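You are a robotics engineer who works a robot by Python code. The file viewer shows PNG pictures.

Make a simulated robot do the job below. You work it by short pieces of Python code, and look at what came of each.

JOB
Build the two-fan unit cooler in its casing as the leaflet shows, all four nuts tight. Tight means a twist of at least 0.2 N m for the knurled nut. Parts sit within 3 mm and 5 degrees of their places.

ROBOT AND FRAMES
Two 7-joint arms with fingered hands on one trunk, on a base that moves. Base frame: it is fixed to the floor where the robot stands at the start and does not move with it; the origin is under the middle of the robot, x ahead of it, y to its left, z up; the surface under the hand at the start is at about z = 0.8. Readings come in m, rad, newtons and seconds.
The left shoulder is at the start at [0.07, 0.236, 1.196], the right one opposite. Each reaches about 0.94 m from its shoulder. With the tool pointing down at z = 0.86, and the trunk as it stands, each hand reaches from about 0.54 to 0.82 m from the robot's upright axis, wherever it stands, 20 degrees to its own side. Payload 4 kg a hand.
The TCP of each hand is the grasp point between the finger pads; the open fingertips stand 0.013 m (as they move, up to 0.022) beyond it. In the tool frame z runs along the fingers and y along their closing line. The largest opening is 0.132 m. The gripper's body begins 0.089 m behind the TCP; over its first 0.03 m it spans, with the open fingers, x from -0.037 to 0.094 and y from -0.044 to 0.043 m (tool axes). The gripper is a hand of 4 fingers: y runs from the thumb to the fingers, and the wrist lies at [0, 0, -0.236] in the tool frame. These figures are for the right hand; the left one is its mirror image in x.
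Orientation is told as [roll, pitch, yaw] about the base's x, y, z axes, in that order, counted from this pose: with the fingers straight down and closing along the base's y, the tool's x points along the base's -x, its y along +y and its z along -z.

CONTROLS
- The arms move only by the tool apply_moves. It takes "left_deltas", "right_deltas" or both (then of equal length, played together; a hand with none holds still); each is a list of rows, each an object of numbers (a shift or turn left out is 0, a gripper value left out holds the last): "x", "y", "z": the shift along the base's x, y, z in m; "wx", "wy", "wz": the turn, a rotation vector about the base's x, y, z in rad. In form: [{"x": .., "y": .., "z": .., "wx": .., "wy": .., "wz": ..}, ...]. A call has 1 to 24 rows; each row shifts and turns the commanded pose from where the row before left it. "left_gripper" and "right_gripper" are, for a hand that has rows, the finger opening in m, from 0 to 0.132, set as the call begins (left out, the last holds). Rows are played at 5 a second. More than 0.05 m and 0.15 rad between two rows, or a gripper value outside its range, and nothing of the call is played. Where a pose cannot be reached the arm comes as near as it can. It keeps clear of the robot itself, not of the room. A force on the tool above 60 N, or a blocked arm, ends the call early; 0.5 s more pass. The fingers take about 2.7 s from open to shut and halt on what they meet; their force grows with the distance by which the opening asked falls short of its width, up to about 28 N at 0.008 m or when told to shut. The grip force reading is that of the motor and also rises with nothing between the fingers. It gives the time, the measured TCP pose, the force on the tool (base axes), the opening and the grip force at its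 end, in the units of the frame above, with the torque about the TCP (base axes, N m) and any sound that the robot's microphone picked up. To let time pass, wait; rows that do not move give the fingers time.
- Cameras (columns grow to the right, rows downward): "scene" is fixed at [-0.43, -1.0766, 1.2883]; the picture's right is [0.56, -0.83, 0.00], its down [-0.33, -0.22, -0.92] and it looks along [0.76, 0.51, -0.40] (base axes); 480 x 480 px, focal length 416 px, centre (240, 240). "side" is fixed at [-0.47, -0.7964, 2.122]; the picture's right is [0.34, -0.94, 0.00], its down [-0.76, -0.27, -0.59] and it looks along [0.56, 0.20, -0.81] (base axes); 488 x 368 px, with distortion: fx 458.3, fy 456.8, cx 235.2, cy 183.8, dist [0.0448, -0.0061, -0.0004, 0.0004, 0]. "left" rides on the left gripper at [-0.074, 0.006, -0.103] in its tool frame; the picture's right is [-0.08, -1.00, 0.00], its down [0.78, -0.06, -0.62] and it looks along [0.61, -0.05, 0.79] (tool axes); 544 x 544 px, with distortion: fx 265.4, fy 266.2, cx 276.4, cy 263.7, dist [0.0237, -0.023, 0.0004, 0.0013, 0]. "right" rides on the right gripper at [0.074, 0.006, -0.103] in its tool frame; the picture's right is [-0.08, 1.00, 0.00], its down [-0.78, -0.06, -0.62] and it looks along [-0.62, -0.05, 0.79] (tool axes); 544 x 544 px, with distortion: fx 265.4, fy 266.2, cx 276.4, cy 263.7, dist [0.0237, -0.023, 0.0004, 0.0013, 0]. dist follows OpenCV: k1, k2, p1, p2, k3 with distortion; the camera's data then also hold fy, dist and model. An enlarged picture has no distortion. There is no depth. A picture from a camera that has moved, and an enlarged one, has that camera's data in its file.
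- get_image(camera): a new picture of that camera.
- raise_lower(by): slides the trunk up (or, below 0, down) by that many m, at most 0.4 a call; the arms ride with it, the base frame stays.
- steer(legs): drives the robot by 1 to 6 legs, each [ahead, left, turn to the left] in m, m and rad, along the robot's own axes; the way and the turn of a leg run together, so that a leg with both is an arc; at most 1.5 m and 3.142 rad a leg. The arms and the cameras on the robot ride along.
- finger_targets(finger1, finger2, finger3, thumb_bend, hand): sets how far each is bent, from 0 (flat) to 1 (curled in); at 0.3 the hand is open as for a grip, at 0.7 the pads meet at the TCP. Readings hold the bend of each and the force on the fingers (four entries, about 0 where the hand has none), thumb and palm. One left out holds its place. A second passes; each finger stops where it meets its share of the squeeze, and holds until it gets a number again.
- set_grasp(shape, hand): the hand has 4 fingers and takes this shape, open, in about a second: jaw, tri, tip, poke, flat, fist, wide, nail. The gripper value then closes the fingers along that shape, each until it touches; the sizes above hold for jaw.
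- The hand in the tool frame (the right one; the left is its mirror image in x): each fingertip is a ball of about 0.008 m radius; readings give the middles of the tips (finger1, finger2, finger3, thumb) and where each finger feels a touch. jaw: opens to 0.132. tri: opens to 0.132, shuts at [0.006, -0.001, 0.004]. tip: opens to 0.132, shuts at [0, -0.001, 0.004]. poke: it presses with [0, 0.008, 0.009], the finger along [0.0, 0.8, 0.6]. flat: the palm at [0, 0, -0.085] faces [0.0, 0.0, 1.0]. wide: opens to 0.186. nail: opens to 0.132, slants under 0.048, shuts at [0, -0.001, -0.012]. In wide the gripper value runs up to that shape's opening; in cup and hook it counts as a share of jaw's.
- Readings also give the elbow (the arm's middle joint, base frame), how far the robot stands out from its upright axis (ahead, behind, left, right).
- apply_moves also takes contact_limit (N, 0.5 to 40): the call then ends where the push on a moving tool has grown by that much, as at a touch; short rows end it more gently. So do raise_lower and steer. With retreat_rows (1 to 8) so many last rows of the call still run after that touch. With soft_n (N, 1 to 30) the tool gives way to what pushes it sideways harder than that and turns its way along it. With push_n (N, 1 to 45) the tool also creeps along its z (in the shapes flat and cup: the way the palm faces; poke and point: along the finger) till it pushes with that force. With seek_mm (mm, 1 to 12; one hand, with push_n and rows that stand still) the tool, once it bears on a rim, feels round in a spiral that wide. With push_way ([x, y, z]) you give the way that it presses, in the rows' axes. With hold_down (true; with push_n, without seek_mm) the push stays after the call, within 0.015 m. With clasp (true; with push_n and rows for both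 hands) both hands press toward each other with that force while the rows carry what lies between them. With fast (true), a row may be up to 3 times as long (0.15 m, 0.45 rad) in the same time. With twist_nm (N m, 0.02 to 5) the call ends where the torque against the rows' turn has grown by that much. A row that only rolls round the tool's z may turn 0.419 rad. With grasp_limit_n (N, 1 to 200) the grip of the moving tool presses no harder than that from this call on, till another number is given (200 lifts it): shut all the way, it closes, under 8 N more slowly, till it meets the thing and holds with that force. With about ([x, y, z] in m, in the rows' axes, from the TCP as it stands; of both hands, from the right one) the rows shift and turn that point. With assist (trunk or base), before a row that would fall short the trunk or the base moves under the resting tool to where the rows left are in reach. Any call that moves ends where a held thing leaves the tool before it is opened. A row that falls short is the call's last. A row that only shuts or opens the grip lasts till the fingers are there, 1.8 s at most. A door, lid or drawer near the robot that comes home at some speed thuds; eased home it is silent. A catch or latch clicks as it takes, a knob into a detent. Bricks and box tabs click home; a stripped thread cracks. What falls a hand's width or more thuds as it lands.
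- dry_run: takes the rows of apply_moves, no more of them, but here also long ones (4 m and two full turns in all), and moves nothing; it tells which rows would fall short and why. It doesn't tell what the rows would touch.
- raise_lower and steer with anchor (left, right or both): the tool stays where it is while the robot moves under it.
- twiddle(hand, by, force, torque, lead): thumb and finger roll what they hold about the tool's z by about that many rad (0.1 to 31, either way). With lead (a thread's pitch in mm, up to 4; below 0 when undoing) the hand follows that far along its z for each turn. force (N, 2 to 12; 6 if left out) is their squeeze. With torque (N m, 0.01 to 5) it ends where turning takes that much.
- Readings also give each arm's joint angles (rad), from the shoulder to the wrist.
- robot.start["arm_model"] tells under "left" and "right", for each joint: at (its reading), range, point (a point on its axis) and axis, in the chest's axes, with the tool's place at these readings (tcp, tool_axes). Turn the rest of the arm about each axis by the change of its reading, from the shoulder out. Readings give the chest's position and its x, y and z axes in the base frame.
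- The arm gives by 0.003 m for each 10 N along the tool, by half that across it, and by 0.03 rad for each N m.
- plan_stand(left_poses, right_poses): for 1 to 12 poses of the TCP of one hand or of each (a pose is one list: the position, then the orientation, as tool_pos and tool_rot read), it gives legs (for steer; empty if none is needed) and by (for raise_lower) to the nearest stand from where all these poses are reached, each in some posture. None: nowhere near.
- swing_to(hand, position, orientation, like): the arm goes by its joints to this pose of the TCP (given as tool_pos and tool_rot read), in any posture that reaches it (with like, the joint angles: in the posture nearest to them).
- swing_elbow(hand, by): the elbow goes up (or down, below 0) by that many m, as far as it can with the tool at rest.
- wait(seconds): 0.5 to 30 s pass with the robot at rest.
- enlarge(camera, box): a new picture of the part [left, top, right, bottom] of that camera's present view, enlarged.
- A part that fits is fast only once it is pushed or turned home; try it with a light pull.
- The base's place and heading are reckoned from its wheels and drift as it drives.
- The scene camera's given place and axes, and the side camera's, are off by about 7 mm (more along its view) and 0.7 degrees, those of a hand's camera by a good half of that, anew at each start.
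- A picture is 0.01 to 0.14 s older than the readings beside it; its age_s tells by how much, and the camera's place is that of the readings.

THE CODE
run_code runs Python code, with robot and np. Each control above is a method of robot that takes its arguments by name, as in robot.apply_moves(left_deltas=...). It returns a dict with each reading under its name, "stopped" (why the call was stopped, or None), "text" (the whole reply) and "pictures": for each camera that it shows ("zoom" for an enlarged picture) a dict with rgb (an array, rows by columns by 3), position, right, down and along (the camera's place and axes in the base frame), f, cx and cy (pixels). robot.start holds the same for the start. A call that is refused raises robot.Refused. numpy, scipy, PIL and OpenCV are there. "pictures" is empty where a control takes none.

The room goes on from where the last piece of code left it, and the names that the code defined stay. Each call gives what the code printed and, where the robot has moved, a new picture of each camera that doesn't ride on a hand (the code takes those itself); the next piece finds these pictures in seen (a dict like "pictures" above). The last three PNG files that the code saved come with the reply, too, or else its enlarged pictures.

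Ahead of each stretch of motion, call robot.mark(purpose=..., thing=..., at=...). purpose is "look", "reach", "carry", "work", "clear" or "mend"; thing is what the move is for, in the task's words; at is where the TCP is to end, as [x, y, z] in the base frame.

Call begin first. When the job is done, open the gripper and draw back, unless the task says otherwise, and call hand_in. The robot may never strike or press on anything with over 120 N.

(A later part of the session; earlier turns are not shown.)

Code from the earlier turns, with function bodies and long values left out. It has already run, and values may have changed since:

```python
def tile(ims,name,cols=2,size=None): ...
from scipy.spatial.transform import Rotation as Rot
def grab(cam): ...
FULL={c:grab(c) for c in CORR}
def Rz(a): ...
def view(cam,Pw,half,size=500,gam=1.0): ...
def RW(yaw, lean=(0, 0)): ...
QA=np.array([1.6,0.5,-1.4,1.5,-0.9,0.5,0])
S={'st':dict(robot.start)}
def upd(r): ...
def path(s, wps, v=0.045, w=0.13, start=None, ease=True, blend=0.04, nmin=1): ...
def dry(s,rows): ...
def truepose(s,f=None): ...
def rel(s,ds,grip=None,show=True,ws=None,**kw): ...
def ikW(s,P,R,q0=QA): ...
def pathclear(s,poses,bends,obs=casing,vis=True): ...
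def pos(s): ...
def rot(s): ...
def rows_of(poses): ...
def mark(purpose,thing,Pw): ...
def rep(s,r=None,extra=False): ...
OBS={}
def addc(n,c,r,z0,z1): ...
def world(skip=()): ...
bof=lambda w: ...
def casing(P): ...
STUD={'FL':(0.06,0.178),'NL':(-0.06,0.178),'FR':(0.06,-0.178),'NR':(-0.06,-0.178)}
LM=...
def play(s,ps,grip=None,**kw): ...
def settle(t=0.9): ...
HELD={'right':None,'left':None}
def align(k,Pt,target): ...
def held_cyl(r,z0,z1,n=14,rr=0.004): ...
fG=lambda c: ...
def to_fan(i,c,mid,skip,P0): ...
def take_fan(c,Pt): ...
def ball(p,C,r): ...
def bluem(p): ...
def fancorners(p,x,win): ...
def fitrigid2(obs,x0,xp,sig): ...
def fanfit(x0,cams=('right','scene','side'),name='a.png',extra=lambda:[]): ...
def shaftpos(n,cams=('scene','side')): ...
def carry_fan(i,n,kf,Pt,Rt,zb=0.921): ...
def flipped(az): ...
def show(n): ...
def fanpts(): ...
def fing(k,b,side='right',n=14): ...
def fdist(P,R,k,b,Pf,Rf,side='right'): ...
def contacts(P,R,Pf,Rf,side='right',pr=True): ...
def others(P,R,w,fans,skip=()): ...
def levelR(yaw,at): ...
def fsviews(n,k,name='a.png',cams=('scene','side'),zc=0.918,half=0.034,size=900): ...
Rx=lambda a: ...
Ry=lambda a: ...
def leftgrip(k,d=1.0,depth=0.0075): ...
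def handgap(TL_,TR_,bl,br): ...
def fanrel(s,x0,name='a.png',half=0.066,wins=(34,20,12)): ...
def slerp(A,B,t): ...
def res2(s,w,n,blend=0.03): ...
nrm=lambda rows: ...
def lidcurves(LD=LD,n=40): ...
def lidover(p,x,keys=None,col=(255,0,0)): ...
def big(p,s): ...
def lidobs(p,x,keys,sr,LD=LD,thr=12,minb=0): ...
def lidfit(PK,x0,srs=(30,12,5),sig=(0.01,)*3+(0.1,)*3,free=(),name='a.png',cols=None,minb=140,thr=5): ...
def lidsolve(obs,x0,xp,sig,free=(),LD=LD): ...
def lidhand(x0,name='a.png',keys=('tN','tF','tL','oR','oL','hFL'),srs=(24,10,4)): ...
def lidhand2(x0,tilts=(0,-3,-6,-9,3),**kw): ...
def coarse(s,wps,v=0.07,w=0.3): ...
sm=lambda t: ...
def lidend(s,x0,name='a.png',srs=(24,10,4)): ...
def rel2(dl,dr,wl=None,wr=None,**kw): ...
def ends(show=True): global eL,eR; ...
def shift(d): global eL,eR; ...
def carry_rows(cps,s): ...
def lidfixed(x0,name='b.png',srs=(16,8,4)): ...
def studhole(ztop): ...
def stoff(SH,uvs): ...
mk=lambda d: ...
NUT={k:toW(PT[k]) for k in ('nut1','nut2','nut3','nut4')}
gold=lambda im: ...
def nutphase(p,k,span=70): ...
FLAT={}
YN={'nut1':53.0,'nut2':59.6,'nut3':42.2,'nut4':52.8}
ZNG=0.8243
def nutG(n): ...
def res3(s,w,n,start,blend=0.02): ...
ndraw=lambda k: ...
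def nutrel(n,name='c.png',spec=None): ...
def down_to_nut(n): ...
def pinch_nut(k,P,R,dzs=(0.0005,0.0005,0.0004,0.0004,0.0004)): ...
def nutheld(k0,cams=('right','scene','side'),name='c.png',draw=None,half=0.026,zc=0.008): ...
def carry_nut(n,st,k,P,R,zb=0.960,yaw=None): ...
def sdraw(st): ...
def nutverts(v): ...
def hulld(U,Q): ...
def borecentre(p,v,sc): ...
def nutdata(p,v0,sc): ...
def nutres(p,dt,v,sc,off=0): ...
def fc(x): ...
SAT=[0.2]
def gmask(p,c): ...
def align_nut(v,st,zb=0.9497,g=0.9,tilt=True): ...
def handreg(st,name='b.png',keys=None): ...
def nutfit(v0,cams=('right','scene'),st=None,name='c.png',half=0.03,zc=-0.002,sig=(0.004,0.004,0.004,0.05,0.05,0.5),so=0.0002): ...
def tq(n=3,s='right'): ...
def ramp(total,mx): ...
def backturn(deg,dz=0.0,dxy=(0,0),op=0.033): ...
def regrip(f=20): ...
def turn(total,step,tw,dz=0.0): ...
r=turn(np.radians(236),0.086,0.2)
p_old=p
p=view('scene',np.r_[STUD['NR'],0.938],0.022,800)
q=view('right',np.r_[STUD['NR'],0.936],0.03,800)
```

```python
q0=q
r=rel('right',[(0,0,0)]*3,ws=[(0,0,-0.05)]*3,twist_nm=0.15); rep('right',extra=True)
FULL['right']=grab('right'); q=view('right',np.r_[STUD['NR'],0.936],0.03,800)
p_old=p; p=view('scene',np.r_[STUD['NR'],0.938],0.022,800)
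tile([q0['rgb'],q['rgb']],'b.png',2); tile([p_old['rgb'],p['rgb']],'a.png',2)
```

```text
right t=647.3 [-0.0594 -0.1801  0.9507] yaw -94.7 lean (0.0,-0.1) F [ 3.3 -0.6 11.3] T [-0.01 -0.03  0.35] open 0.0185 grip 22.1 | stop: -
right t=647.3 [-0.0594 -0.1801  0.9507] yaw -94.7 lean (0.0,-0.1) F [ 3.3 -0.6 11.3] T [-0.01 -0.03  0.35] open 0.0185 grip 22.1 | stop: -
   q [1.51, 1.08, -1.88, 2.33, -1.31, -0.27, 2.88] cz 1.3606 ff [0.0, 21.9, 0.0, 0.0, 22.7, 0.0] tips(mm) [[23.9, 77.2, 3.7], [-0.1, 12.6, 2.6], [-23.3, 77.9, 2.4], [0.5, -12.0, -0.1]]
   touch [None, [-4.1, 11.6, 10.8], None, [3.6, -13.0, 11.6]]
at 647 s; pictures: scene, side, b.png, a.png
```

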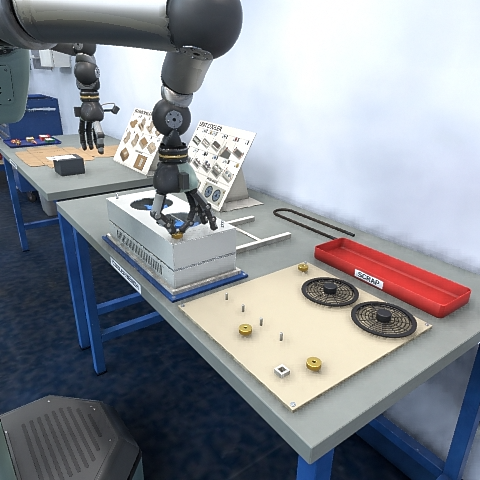

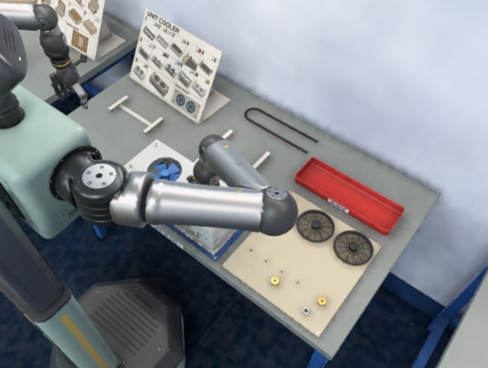

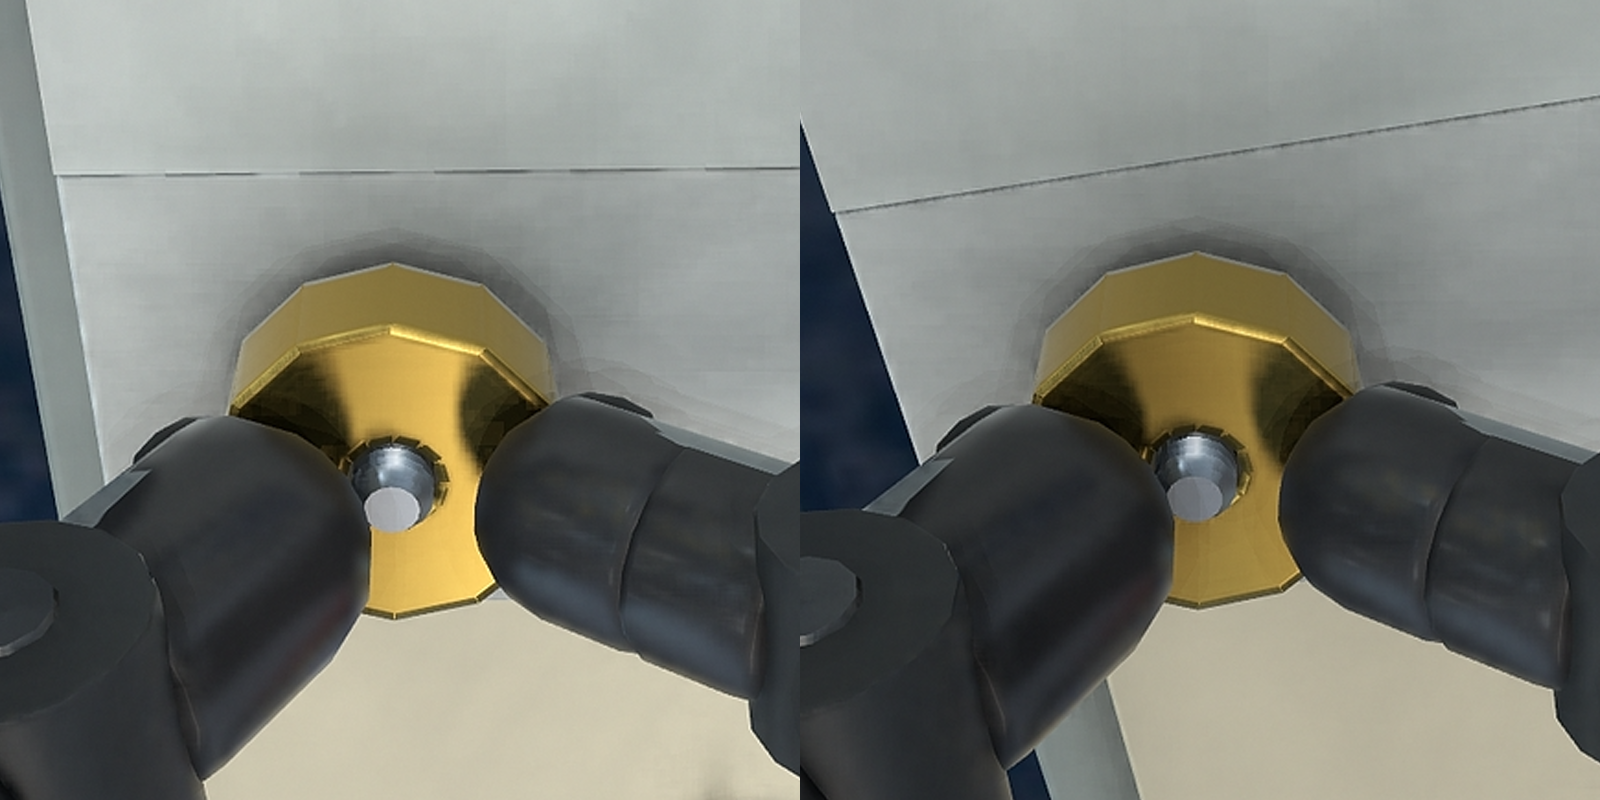

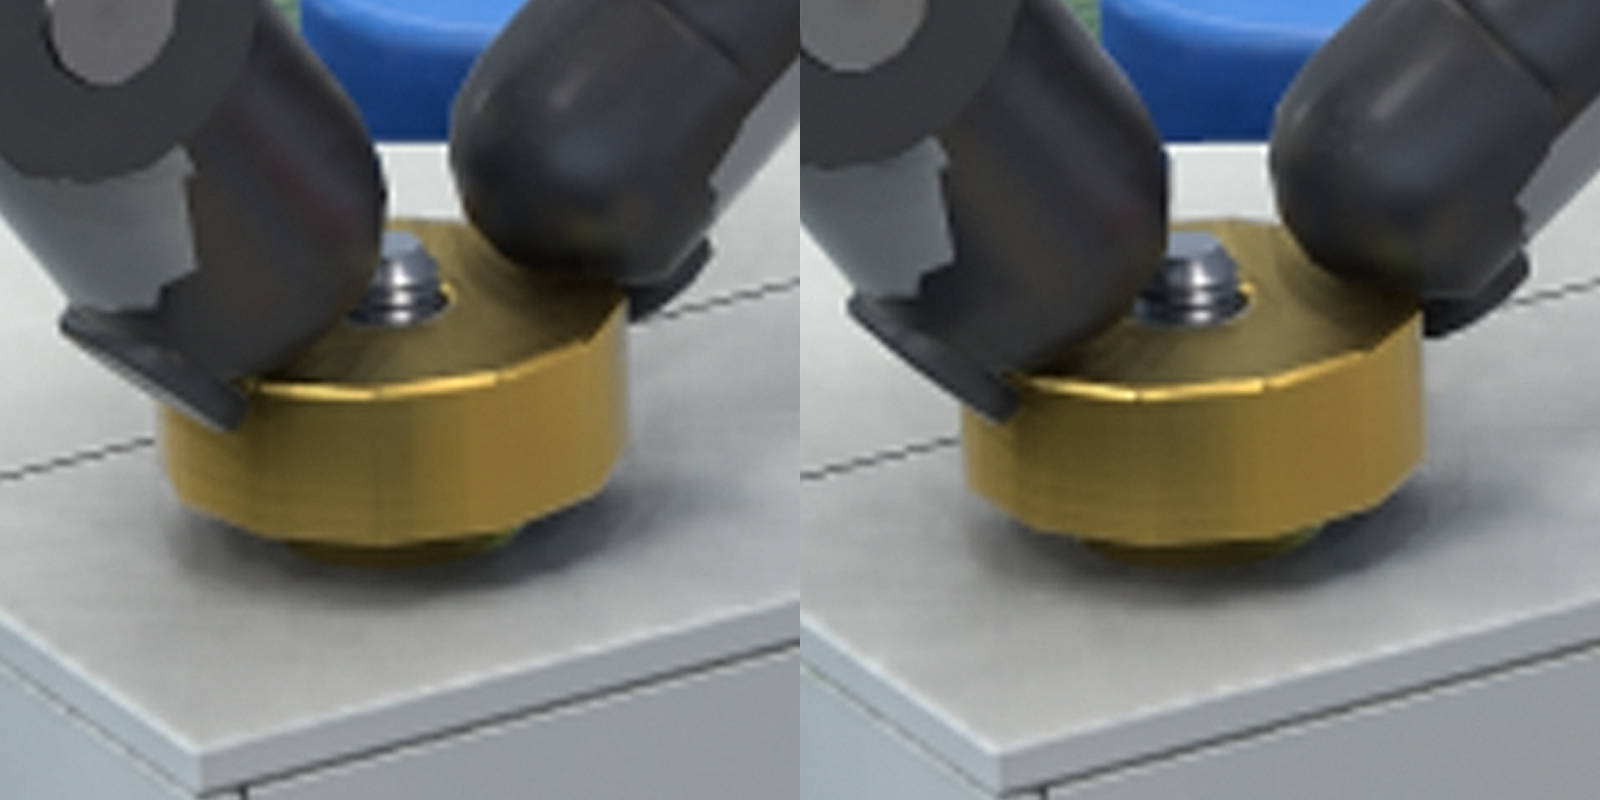

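```python
tq(2)
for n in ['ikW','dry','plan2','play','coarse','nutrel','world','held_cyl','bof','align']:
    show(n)
print(NUT,YN,FLAT,ZNG,list(OBS))
```

```text
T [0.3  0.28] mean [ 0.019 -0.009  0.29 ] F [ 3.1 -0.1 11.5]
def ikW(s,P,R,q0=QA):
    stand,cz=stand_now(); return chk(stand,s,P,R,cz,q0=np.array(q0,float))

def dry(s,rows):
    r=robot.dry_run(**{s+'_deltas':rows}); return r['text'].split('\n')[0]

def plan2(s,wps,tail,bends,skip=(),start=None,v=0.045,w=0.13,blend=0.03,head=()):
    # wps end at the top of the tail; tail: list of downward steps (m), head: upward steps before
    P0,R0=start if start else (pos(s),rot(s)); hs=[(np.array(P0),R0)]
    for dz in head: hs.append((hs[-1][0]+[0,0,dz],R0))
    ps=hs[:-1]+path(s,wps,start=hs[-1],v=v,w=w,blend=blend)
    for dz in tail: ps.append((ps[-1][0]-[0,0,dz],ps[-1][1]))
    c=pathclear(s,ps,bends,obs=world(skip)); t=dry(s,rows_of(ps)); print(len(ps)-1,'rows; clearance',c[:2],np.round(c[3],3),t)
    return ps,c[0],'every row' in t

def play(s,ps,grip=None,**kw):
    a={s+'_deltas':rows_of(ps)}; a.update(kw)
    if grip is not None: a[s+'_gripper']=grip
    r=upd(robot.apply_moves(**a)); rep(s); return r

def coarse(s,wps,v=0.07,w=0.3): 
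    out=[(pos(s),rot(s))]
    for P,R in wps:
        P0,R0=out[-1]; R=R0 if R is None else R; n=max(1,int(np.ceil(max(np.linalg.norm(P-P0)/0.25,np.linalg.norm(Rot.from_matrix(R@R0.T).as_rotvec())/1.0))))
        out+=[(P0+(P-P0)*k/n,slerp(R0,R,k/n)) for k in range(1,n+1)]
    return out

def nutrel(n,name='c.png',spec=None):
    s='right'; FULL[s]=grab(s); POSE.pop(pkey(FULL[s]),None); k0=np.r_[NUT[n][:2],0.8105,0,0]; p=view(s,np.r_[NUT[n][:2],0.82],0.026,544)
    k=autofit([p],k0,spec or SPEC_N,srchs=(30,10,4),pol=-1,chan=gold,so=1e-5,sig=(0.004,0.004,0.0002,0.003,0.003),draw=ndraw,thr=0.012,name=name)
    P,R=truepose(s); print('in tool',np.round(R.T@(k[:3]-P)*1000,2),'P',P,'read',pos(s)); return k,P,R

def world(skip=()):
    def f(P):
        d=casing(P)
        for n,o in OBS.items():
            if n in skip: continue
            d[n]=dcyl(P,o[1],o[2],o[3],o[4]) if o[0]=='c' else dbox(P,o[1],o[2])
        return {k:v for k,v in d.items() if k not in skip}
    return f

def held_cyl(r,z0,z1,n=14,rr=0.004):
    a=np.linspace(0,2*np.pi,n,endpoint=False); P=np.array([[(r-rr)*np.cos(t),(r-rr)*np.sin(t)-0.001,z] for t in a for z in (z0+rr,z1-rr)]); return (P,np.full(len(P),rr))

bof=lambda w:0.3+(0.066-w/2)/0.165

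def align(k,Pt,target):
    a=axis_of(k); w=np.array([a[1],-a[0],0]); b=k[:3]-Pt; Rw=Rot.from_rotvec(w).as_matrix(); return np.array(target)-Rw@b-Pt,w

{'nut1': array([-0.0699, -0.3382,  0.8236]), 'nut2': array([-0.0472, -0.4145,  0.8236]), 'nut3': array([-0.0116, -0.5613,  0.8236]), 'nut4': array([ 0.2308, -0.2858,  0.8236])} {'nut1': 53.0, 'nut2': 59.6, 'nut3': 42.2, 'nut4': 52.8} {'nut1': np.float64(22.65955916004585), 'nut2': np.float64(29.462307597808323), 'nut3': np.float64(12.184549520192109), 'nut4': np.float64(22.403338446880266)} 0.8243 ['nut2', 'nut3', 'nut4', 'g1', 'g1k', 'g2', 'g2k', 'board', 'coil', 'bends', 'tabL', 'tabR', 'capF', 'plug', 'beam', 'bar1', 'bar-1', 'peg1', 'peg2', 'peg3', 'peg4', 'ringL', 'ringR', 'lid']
at 648 s; pictures: scene, side
```

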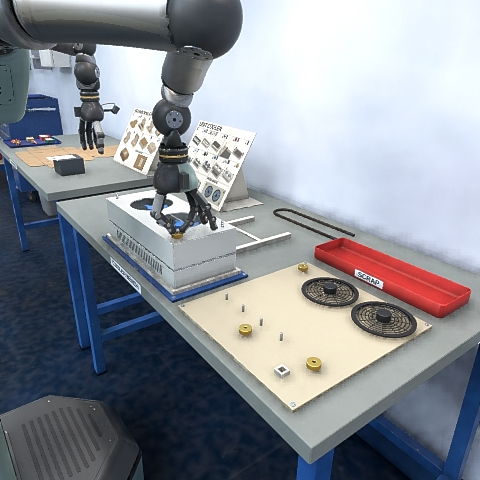

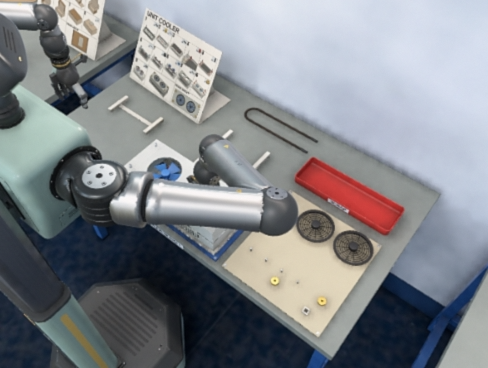

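```python
print(QA); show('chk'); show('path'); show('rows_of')
q0=np.array(S['st']['right_joint angles'])
for st in ['NR','FR','NL','FL']:
    for yaw in (60,):
        print(st,ikW('right',np.r_[STUD[st],0.945],RW(yaw),q0=np.r_[q0[:6],0.2]))
for st in ['FR','NL','FL']:
    wps=[(np.r_[STUD['NR'],0.99],RW(-60)),(np.r_[STUD[st],0.99],RW(60)),(np.r_[STUD[st],0.945],RW(60))]
    rr=robot.dry_run(right_deltas=rows_of(coarse('right',wps))); print(st,rr['text'][:600])
```

```text
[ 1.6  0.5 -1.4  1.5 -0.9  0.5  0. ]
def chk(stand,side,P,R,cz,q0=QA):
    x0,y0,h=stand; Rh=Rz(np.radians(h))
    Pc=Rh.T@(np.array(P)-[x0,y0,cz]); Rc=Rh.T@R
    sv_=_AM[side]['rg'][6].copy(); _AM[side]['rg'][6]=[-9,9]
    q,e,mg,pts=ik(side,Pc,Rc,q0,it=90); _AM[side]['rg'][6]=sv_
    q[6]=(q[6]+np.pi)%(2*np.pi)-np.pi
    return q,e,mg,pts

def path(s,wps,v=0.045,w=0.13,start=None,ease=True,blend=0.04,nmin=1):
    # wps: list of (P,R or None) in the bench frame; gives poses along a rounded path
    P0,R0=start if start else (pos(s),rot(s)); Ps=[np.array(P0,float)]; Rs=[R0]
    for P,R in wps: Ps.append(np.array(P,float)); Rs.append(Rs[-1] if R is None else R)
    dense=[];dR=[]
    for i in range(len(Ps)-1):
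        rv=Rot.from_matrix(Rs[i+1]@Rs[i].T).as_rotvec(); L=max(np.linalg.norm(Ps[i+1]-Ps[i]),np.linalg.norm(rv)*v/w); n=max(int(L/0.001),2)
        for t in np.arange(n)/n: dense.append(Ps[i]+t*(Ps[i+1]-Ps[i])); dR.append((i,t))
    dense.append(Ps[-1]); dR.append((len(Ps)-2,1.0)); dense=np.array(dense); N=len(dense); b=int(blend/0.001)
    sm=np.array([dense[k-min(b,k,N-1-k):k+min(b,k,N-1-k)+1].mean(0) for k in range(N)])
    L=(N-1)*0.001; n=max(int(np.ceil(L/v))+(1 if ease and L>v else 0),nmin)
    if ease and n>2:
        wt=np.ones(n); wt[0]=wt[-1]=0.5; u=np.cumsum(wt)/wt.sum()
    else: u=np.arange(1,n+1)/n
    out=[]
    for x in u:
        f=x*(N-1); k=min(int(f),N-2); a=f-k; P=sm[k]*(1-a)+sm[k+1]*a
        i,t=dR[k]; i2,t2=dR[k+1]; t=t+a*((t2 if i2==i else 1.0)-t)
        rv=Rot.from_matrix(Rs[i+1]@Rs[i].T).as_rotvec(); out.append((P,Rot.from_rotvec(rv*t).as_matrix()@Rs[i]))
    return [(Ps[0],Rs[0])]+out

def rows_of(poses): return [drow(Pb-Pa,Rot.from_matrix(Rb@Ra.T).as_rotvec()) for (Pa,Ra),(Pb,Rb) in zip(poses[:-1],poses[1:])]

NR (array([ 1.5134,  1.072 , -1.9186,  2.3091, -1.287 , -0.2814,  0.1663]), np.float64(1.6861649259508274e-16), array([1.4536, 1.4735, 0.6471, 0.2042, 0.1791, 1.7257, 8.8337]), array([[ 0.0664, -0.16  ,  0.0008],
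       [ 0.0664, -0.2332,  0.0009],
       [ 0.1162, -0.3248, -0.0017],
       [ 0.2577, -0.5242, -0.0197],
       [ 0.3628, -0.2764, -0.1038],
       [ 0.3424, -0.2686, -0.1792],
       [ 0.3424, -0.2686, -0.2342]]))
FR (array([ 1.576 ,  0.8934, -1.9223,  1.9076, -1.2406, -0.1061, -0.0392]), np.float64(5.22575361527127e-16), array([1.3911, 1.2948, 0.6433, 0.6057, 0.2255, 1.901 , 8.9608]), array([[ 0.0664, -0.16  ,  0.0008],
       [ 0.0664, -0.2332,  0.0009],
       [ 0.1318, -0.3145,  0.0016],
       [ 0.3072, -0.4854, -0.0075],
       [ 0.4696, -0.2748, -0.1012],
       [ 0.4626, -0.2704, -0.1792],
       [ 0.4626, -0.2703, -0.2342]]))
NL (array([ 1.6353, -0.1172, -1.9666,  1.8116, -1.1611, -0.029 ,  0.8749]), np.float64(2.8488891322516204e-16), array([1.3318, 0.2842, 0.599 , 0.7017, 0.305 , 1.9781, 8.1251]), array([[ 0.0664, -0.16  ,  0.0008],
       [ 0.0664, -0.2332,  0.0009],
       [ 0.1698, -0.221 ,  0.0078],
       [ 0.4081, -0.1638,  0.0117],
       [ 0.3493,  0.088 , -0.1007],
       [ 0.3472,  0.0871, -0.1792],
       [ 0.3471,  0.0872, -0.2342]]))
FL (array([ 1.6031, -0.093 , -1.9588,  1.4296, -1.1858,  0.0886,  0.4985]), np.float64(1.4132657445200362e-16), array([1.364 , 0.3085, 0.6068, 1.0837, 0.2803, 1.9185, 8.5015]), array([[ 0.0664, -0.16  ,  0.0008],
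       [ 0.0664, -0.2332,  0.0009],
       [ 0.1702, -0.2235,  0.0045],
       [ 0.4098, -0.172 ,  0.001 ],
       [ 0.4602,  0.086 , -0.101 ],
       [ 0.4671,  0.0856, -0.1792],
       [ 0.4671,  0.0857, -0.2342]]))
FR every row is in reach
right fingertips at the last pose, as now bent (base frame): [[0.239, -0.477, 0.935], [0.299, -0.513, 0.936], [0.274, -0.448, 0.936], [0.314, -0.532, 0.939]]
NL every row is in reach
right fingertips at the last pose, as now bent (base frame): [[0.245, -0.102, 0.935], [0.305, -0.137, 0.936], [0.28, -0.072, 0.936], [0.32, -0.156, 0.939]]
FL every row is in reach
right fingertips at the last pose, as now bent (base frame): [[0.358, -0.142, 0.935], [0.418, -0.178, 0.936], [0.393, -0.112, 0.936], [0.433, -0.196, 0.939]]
at 648 s; pictures: scene, side
```

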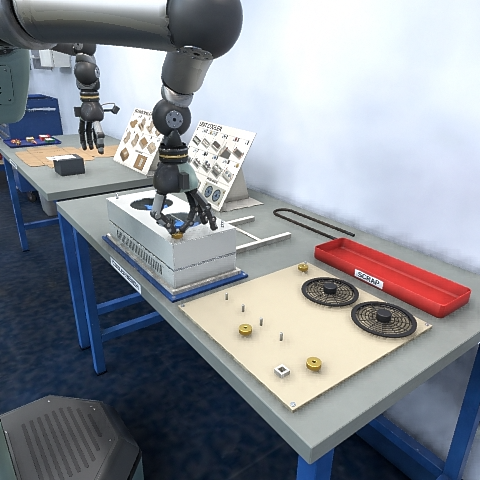

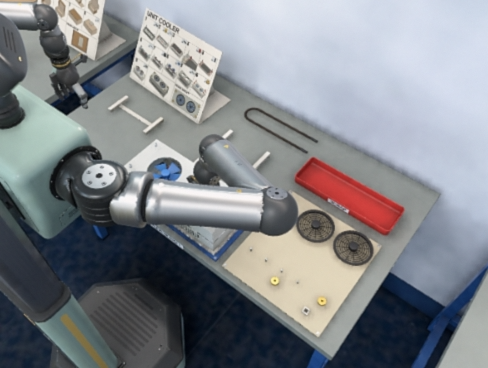

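```python
def yawof(s='right'):
    y=rot(s)[:,1]; return np.degrees(np.arctan2(-y[0],y[1]))
def plan3(s,wps,tail,dyaw,R1,bends,n,skip=(),start=None,head=(),blend=0.03,r0=0,r1=2):
    # positions: head steps up, a rounded path in n rows, tail steps down; the yaw turns by dyaw (deg) evenly from row r0 to r1 rows before the end
    P0,R0=start if start else (pos(s),rot(s)); Ps=[np.array(P0,float)]
    for dz in head: Ps.append(Ps[-1]+[0,0,dz])
    d=np.array([p for p,_ in path(s,[(w,None) for w in wps],start=(Ps[-1],R0),v=0.002,w=1,ease=False,blend=blend)])
    L=np.r_[0,np.cumsum(np.linalg.norm(np.diff(d,axis=0),axis=1))]; wt=np.ones(n); wt[0]=0.45; wt[1]=0.8; wt[-1]=0.42; wt[-2]=0.75; u=np.cumsum(wt)/wt.sum()*L[-1]
    Ps+=[np.array([np.interp(x,L,d[:,k]) for k in range(3)]) for x in u]
    for dz in tail: Ps.append(Ps[-1]-[0,0,dz])
    N=len(Ps)-1; wr=np.zeros(N); wr[r0:N-r1]=1; wr[r0]=0.6; wr[N-r1-1]=0.35; wr[N-r1-2]=0.75; f=np.r_[0,np.cumsum(wr)/wr.sum()]
    e=Rot.from_matrix(R1@(Rz(np.radians(dyaw))@R0).T).as_rotvec(); assert np.linalg.norm(e)<0.3,e
    ps=[(P,Rot.from_rotvec(e*t).as_matrix()@Rz(np.radians(dyaw*t))@R0) for P,t in zip(Ps,f)]
    rows=rows_of(ps); ms=max(np.linalg.norm([r_[k] for k in 'xyz']) for r_ in rows); mw=max(np.linalg.norm([r_[k] for k in ('wx','wy','wz')]) for r_ in rows)
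    c=pathclear(s,ps,bends,obs=world(skip)); t=dry(s,rows); print(N,'rows; step %.4f turn %.3f; clearance'%(ms,mw),c[:2],np.round(c[3],3),t)
    return ps,c[0],('every row' in t) and ms<0.0499 and mw<0.1499 and N<=24
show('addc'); print(OBS['nut2'],OBS['lid'],list(casing(np.zeros((1,3)))))
addc('nNR',STUD['NR'],0.013,0.9315,0.9445) if 'x' else None
Pg,Rg=nutG('nut2'); H=Pg+[0,0,0.022]; tl=[0.009,0.005,0.002]; top=H+[0,0,sum(tl)]
P0=pos('right'); 
wps=[P0+[0,-0.005,0.04],np.r_[-0.055,-0.33,0.985],np.r_[top[:2],0.93],top]
ps,c_,ok=plan3('right',wps,tl,YN['nut2']-yawof(),Rg,[0.1,bof(0.036),0.1,bof(0.036)],17,skip=('board','studNR','nNR'),head=(0.004,0.008),r0=0,r1=1)
print(ok)
```

```text
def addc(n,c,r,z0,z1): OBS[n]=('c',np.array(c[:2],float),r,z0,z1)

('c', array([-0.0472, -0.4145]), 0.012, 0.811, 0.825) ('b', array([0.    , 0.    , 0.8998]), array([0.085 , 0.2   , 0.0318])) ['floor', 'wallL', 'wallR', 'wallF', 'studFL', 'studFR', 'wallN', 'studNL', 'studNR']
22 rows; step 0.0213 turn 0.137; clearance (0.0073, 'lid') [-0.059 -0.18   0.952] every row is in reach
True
at 648 s; pictures: scene, side
```

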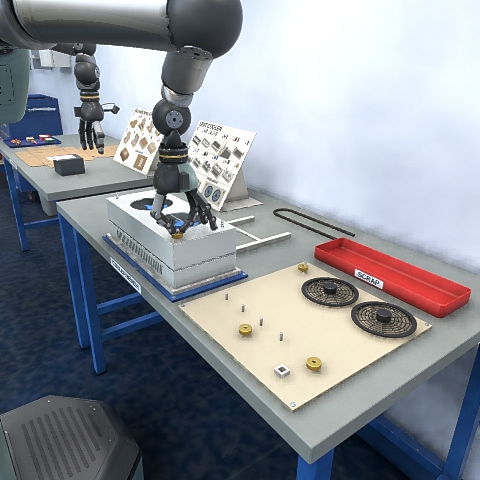

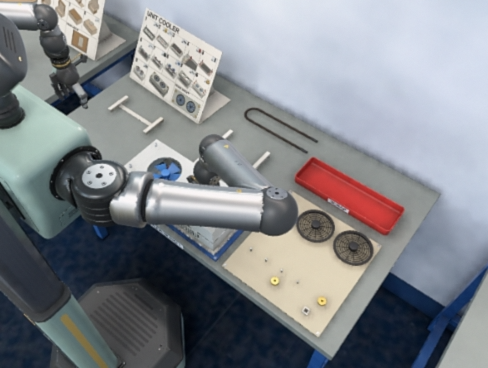

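```python
mark('clear','knurled nut 1',np.r_[STUD['NR'],0.955])
rel('right',[(0,0,0.003),(0,0,0.003),(0,0,0.002)],grip=0.036); rep('right',extra=True)
P0=pos('right')
wps=[P0+[0,-0.005,0.04],np.r_[-0.055,-0.33,0.985],np.r_[top[:2],0.93],top]
ps,c_,ok=plan3('right',wps,tl,YN['nut2']-yawof(),Rg,[0.1,bof(0.036),0.1,bof(0.036)],17,skip=('board','studNR','nNR'),head=(0.005,0.008),r0=1,r1=1)
assert ok and c_>0.006 and S['st']['right_opening']>0.031
mark('reach','knurled nut 2',Pg)
play('right',ps); settle(); rep('right',extra=True)
SAT[0]=0.36
k,P,R=nutrel('nut2')
```

```text
right t=649.4 [-0.0616 -0.1789  0.9533] yaw -95.0 lean (0.3,-0.1) F [-0.3  0.1  0. ] T [-0.03 -0.02 -0.04] open 0.0377 grip 0.2 | stop: -
right t=649.4 [-0.0616 -0.1789  0.9533] yaw -95.0 lean (0.3,-0.1) F [-0.3  0.1  0. ] T [-0.03 -0.02 -0.04] open 0.0377 grip 0.2 | stop: -
   q [1.52, 1.08, -1.88, 2.34, -1.32, -0.26, 2.89] cz 1.3602 ff [0.1, 0.0, 0.1, 0.1, 0.0, 0.0] tips(mm) [[23.6, 102.3, -11.9], [0.5, 25.9, 4.5], [-23.0, 101.4, -12.3], [-0.3, -28.0, 3.2]]
22 rows; step 0.0213 turn 0.144; clearance (0.0106, 'lid') [-0.062 -0.179  0.955] every row is in reach
right t=654.2 [-0.0478 -0.4152  0.8468] yaw 59.5 lean (0.0,-0.2) F [-0.7 -0.6  0.3] T [ 0.02  0.01 -0.02] open 0.0378 grip 0.0 | stop: -
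right t=654.2 [-0.0478 -0.4152  0.8468] yaw 59.5 lean (0.0,-0.2) F [-0.7 -0.6  0.3] T [ 0.02  0.01 -0.02] open 0.0378 grip 0.0 | stop: -
   q [1.44, 1.43, -2.12, 1.78, -0.9, -0.14, -0.73] cz 1.3642 ff [0.0, 0.0, 0.1, 0.0, 0.1, 0.0] tips(mm) [[23.6, 102.3, -11.9], [0.5, 25.9, 4.5], [-23.0, 101.4, -12.3], [-0.3, -28.0, 3.2]]
base [-0.0479 -0.4141  0.8104] tilt deg [0. 0.] sd [0.09 0.1  0.19 0.17 0.17] n 32 rms 0.14
in tool [ 0.21 -1.53 35.18] P [-0.0491 -0.4133  0.8456] read [-0.0478 -0.4152  0.8468]
at 654 s; pictures: scene, side, c.png
```

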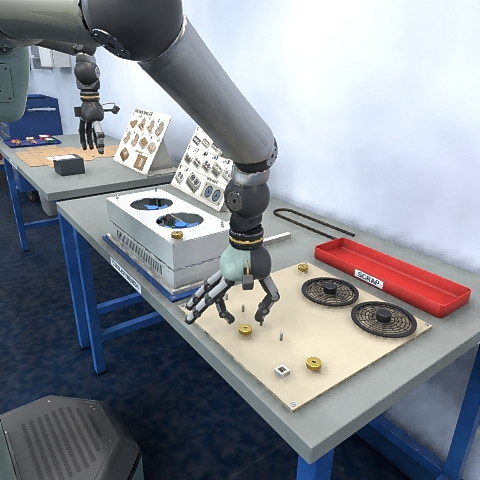

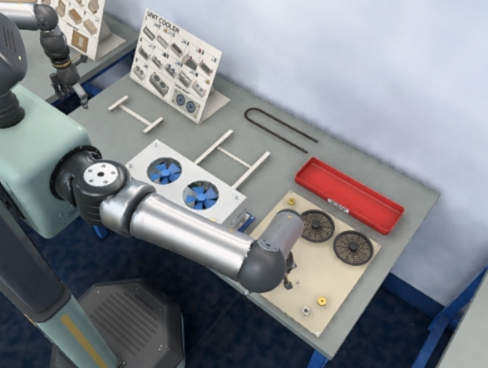

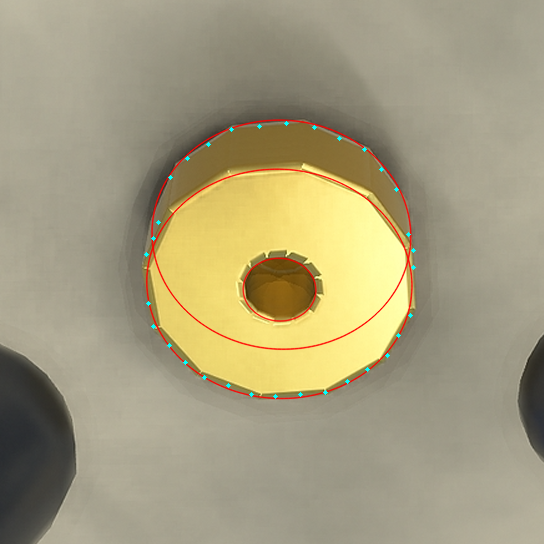

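```python
k,P,R=down_to_nut('nut2')
```

```text
base [-0.0479 -0.4141  0.8104] tilt deg [0. 0.] sd [0.09 0.1  0.19 0.17 0.17] n 32 rms 0.13
in tool [ 0.21 -1.53 35.18] P [-0.0491 -0.4133  0.8456] read [-0.0478 -0.4152  0.8468]
[-0.0001 -0.0001 -0.0224]
right t=656.2 [-0.0483 -0.4161  0.8242] yaw 59.5 lean (-0.1,-0.1) F [-0.2 -0.2  0.8] T [-0.04 -0.01  0.01] open 0.0378 grip 0.0 | stop: -
right t=656.2 [-0.0483 -0.4161  0.8242] yaw 59.5 lean (-0.1,-0.1) F [-0.2 -0.2  0.8] T [-0.04 -0.01  0.01] open 0.0378 grip 0.0 | stop: -
   q [1.38, 1.39, -2.14, 1.72, -0.83, -0.14, -0.73] cz 1.3642 ff [0.0, 0.0, 0.0, 0.1, 0.1, 0.1] tips(mm) [[23.6, 102.3, -11.9], [0.5, 25.9, 4.5], [-23.0, 101.4, -12.3], [-0.3, -28.0, 3.2]]
base [-0.0471 -0.4149  0.8095] tilt deg [0. 0.] sd [0.13 0.17 0.28 0.17 0.18] n 32 rms 0.14
in tool [-0.61 -0.41 13.62] P [-0.0478 -0.4153  0.8231] read [-0.0483 -0.4161  0.8242]
at 656 s; pictures: scene, side, c.png
```

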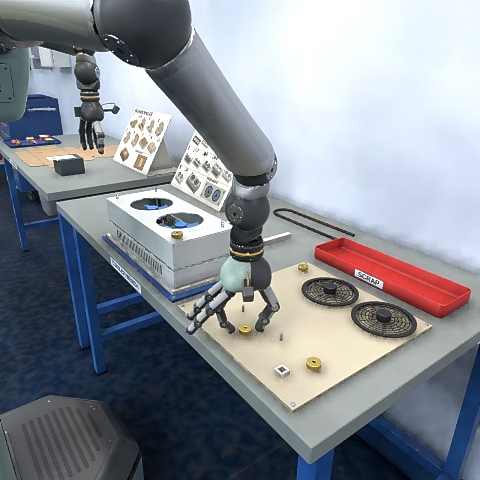

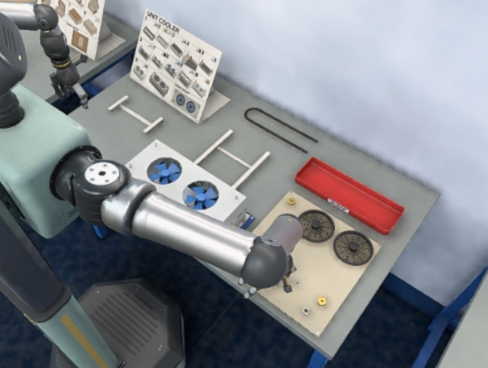

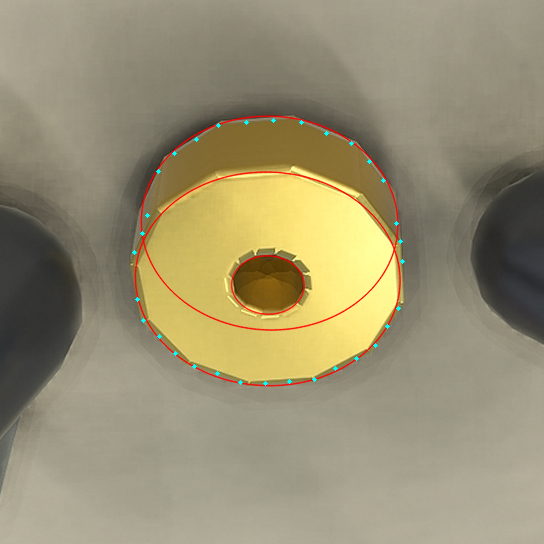

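```python
def pinch_nut(k,P,R,dzs=(0.0005,0.0005,0.0004,0.0004,0.0004),xb=-0.0005):
    e=R.T@(k[:3]-P); d=R@np.array([(e[0]-xb)*0.8,0,0]); d[2]=0
    rel('right',[np.array([0,0,-z_])+(d if i==0 else 0) for i,z_ in enumerate(dzs)]+[(0,0,0)],contact_limit=1.2); rep('right',extra=True)
    rel('right',[(0,0,0)],grip=0.0,grasp_limit_n=8); upd(robot.wait(seconds=0.6)); rep('right',extra=True)
pinch_nut(k,P,R)
k,P,R=nutheld(np.r_[k[:2],0.8105,0,0],cams=('right','scene'))
```

```text
right t=658.1 [-0.0481 -0.4144  0.8228] yaw 59.5 lean (-0.1,-0.1) F [-0.1  0.4  0. ] T [ 0.02 -0.02  0.01] open 0.038 grip 0.0 | stop: stopped in row 6 (right hand): the force on the tool changed by as much as was asked; the commanded pose now l
right t=658.1 [-0.0481 -0.4144  0.8228] yaw 59.5 lean (-0.1,-0.1) F [-0.1  0.4  0. ] T [ 0.02 -0.02  0.01] open 0.038 grip 0.0 | stop: stopped in row 6 (right hand): the force on the tool changed by as much as was asked; the commanded pose now l
   q [1.38, 1.38, -2.14, 1.72, -0.82, -0.14, -0.73] cz 1.3641 ff [0.0, 0.0, 0.0, 0.1, 0.0, 0.0] tips(mm) [[23.6, 102.3, -11.9], [0.5, 25.9, 4.5], [-23.0, 101.4, -12.3], [-0.3, -28.0, 3.2]]
right t=660.5 [-0.0481 -0.4144  0.8227] yaw 59.5 lean (-0.1,-0.1) F [ 0.1 -0.5 -1.3] T [ 0.01 -0.02 -0.02] open 0.0221 grip 8.0 | stop: -
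right t=661.1 [-0.0481 -0.4144  0.8227] yaw 59.5 lean (-0.1,-0.1) F [ 0.4 -0.1  0.2] T [-0.01 -0.   -0.01] open 0.0221 grip 8.2 | stop: -
   q [1.38, 1.38, -2.14, 1.72, -0.82, -0.14, -0.73] cz 1.3642 ff [0.0, 6.3, 0.0, 0.0, 6.2, 0.1] tips(mm) [[22.3, 78.5, 3.0], [0.0, 17.2, 5.1], [-23.0, 76.3, 4.0], [-0.1, -20.0, 3.5]]
   meanF [ 0.1 -0.2 -0.2]   touch [None, [0.9, 11.9, 5.1], None, [-0.5, -13.7, 2.9]]
base [-0.0481 -0.4148  0.8115] tilt deg [1. 2.] sd [0.47 0.51 0.51 0.52 0.48] n 44 rms 0.08
in tool [-0.26 -0.57 11.53] axis [ -2.6   0.2 -57.2]
at 661 s; pictures: scene, side, c.png
```

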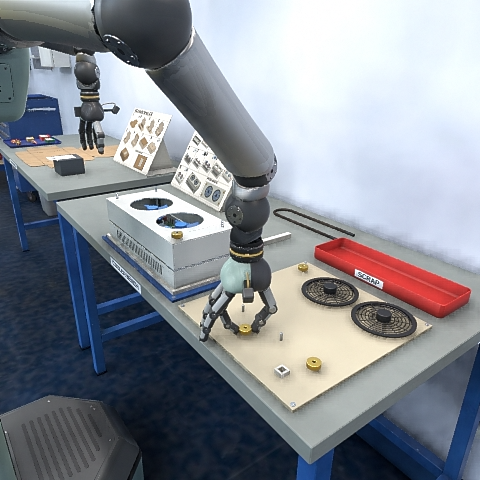

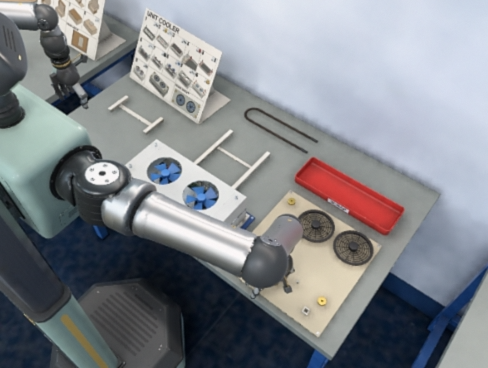

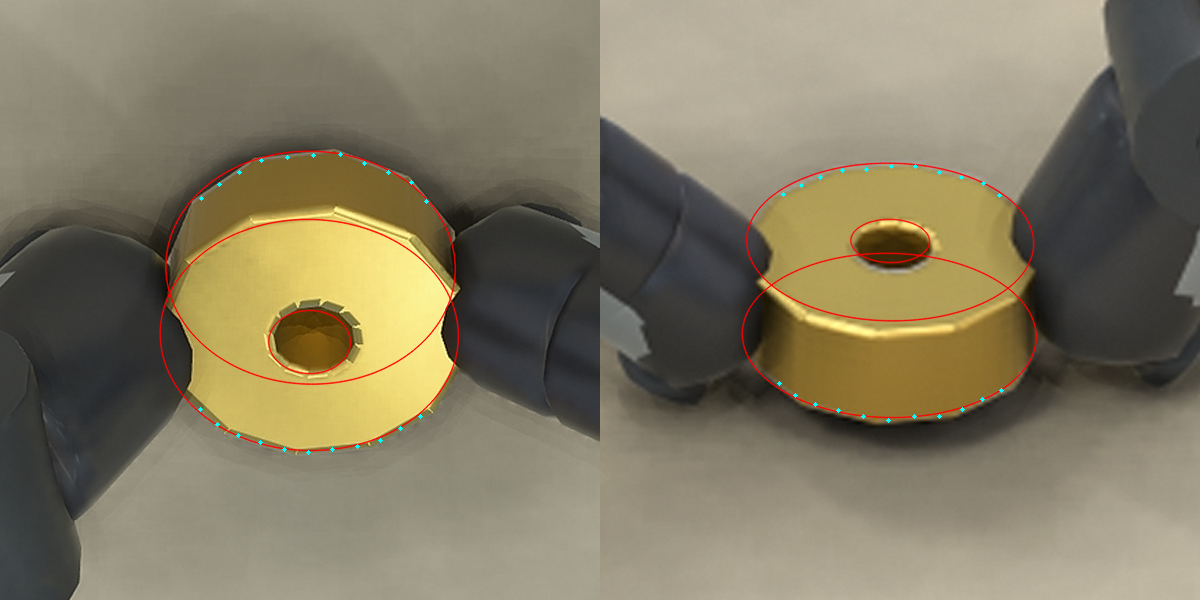

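```python
def carry_nut2(n,st,k,P,R,dyaw,nrow,zb=0.9555,bt=None):
    bt=R.T@(k[:3]-P) if bt is None else np.array(bt); Rn=RW(yawof()+dyaw); P=pos('right')
    Hh=np.r_[STUD[st],zb]-Rn@bt; tl=[0.008,0.004,0.0015]; top=Hh+[0,0,sum(tl)]
    HELD['right']=held_cyl(0.013,0.0,0.013); OBS.pop(n,None)
    if n in LM: LM.remove(n)
    dxy=top[:2]-P[:2]; u=dxy/np.linalg.norm(dxy); t=max(0.0,(-0.29-P[1])/dxy[1])
    if P[0]>0.15: t=0.25
    wps=[np.r_[P[:2]+dxy*t*0.25,0.90],np.r_[P[:2]+dxy*t,0.995],np.r_[top[:2]-u*0.015,0.999],top]
    ps,c_,ok=plan3('right',wps,tl,dyaw,Rn,[0.25,bof(0.022),0.25,bof(0.022)],nrow,skip=('board','stud'+st),head=(0.004,0.009),blend=0.025,r0=1,r1=1)
    return ps,c_,ok,bt,Hh
ps,c_,ok,bt,Hh=carry_nut2('nut2','FL',k,P,R,170,19,bt=(0,-0.0006,0.0122))
assert ok and c_>0.006
mark('carry','knurled nut 2 onto its stud',np.r_[STUD['FL'],0.947])
play('right',ps,grasp_limit_n=10); settle(); rep('right',extra=True)
SAT[0]=0.2
P2,R2=truepose('right',grab('right')); k0=P2+R2@bt
v,P,R=nutfit(np.r_[k0,0,0,np.radians(yawof()%30)],st='FL',zc=0.0)
```

```text
24 rows; step 0.0393 turn 0.143; clearance (0.0138, 'peg3') [-0.048 -0.412  0.841] every row is in reach
right t=667.0 [0.0609 0.1766 0.9661] yaw -130.7 lean (-0.0,0.2) F [ 0.8 -0.5 -0.8] T [0.   0.02 0.01] open 0.0207 grip 10.1 | stop: -
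right t=667.0 [0.0609 0.1766 0.9661] yaw -130.7 lean (-0.0,0.2) F [ 0.8 -0.5 -0.8] T [0.   0.02 0.01] open 0.0207 grip 10.1 | stop: -
   q [1.73, -0.12, -2.05, 1.5, -1.09, 0.19, -2.36] cz 1.3639 ff [0.0, 8.2, 0.1, 0.0, 8.2, 0.1] tips(mm) [[22.6, 78.4, 4.2], [0.0, 17.2, 5.1], [-23.0, 76.3, 4.0], [-0.1, -18.9, 2.9]]
   touch [None, [-0.2, 12.2, 5.2], None, [-1.6, -12.2, 3.1]]
hand offset [-1.62 -1.76  1.37] [ 0.1  -0.04  0.16] sd [0.11 0.12 0.11] [0.04 0.07 0.05] n 116 inl 116 med 0.08 {}
nut base [0.0607 0.1783 0.9547] tilt [1.5 1.2] phase 23.2 sd [0.22 0.23 0.18 0.71 0.55 1.28] | in tool [-0.82 -0.21 11.85] [1.7 0.6]
at 667 s; pictures: scene, side, b.png, c.png
```

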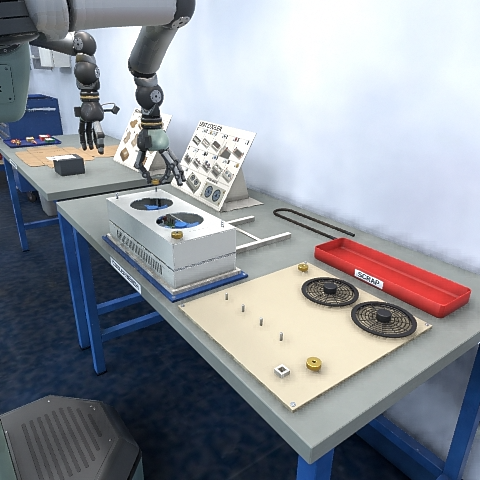

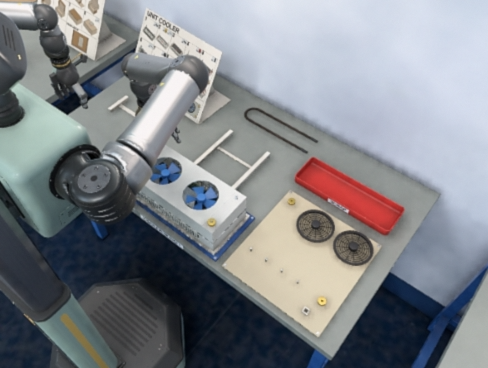

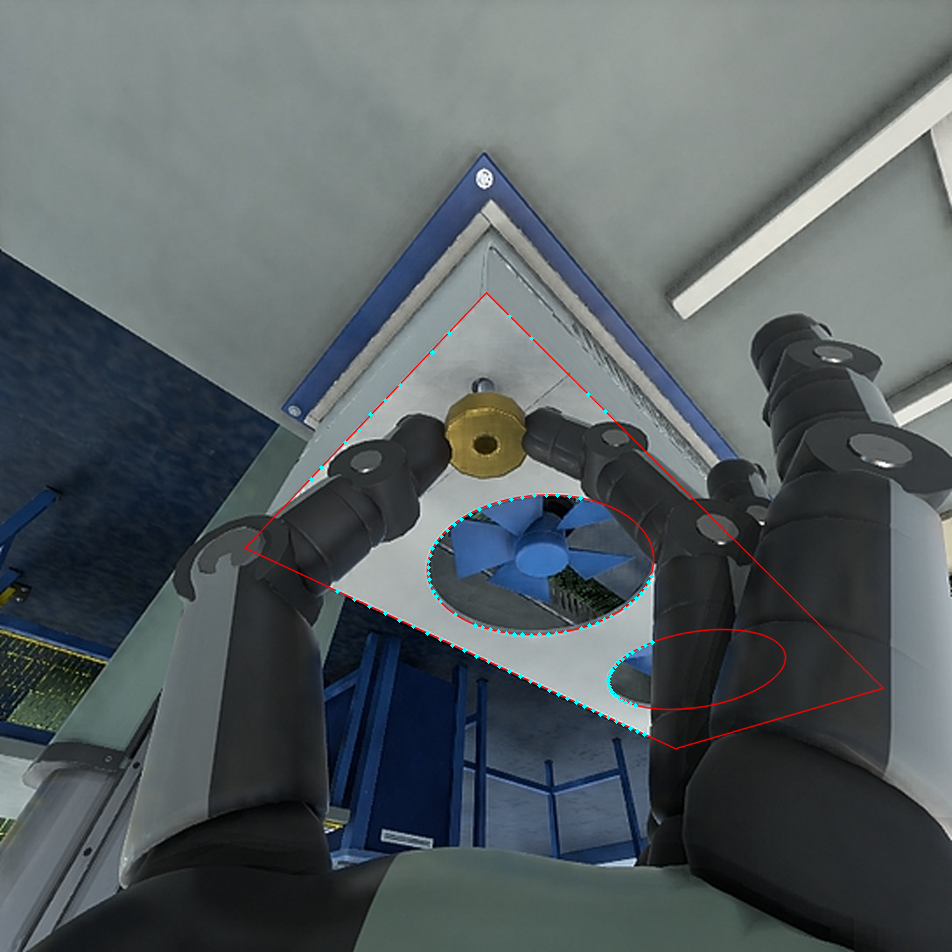

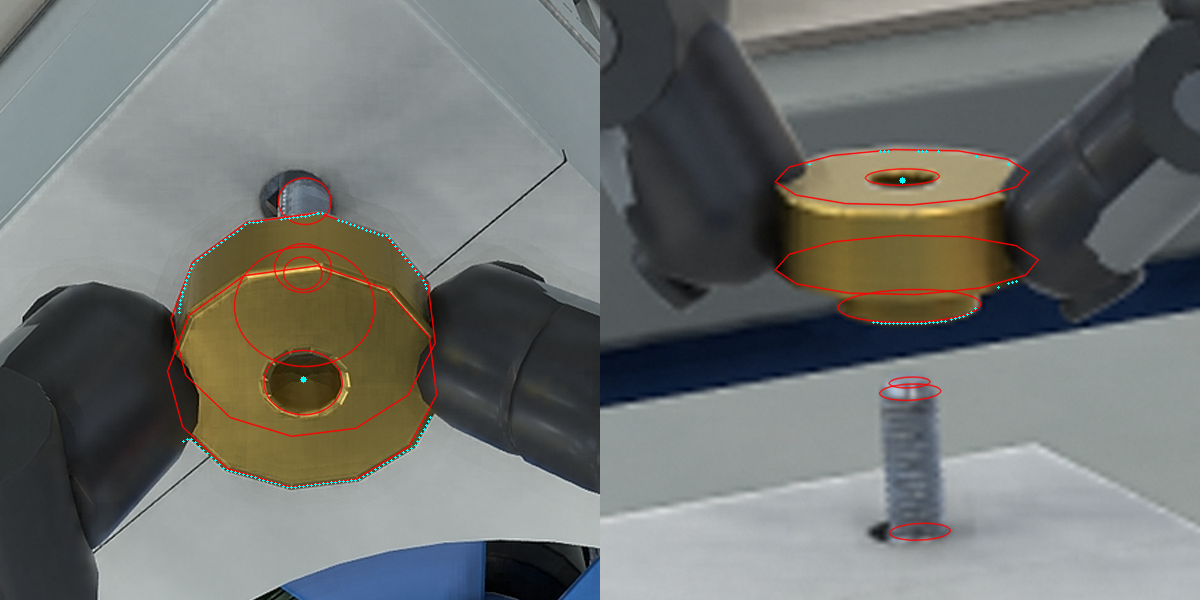

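```python
def slide_on(v,st,zend=0.9343,gt=0.5,cl=2.0):
    k=v[:5].copy(); k[3:]*=gt
    d,w=align(k,pos('right'),np.r_[STUD[st],v[2]]); d[:2]-=0.12*(np.array(STUD[st])-v[:2]); print(np.round(d*1000,2),np.degrees(w))
    h=v[2]-0.9485; zs=list(h*np.array([0.3,0.32,0.23,0.15]))+[0.0008,0.0008,0.0009,0.0012,0.0018,0.002,0.002,0.0015,0.001]
    rest=v[2]-sum(zs)-zend; n=max(1,int(round(rest/0.0006))); zs+=[rest/n]*n+[0,0]
    fl=[0.45,0.35,0.2]+[0]*(len(zs)-3)
    r=rel('right',[d*a+[0,0,-z] for a,z in zip(fl,zs)],ws=[w*a for a in fl],contact_limit=cl); print(len(zs),'rows'); settle(); rep('right',extra=True)
    return nutfit(np.r_[STUD[st],pos('right')[2]-0.012,0,0,v[5]],st=st,zc=0.004)
print(STUD)
v,P,R=slide_on(v,'FL')
```

```text
{'FL': (0.06, 0.178), 'NL': (-0.06, 0.178), 'FR': (0.06, -0.178), 'NR': (-0.0602, -0.1778)}
[-0.75 -0.36 -0.02] [ 0.5875 -0.7371  0.    ]
right t=670.8 [0.0602 0.1761 0.946 ] yaw -130.7 lean (-0.4,-0.2) F [-1.2 -0.8 -0.3] T [-0.01  0.02  0.  ] open 0.0207 grip 10.0 | stop: stopped in row 16 (right hand): the force on the tool changed by as much as was asked; the commanded pose now 
19 rows
right t=670.8 [0.0602 0.1761 0.946 ] yaw -130.7 lean (-0.4,-0.2) F [-1.2 -0.8 -0.3] T [-0.01  0.02  0.  ] open 0.0207 grip 10.0 | stop: stopped in row 16 (right hand): the force on the tool changed by as much as was asked; the commanded pose now 
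   q [1.7, -0.12, -2.07, 1.49, -1.06, 0.15, -2.37] cz 1.3639 ff [0.1, 8.2, 0.1, 0.1, 8.2, 0.1] tips(mm) [[22.6, 78.4, 4.2], [0.0, 17.2, 5.1], [-23.0, 76.3, 4.0], [-0.1, -18.9, 2.9]]
   touch [None, [-0.1, 12.7, 5.8], None, [-0.4, -11.8, 2.7]]
hand offset [-1.04 -2.71 -0.22] [ 0.05 -0.04  0.1 ] sd [0.17 0.2  0.15] [0.06 0.07 0.08] n 112 inl 109 med 0.06 {}
nut base [0.0597 0.1778 0.9353] tilt [0.7 1.6] phase 24.1 sd [0.21 0.25 0.19 0.52 0.6  1.97] | in tool [-1.06 -0.12 11.63] [ 2.2 -0.3]
at 671 s; pictures: scene, side, b.png, c.png
```

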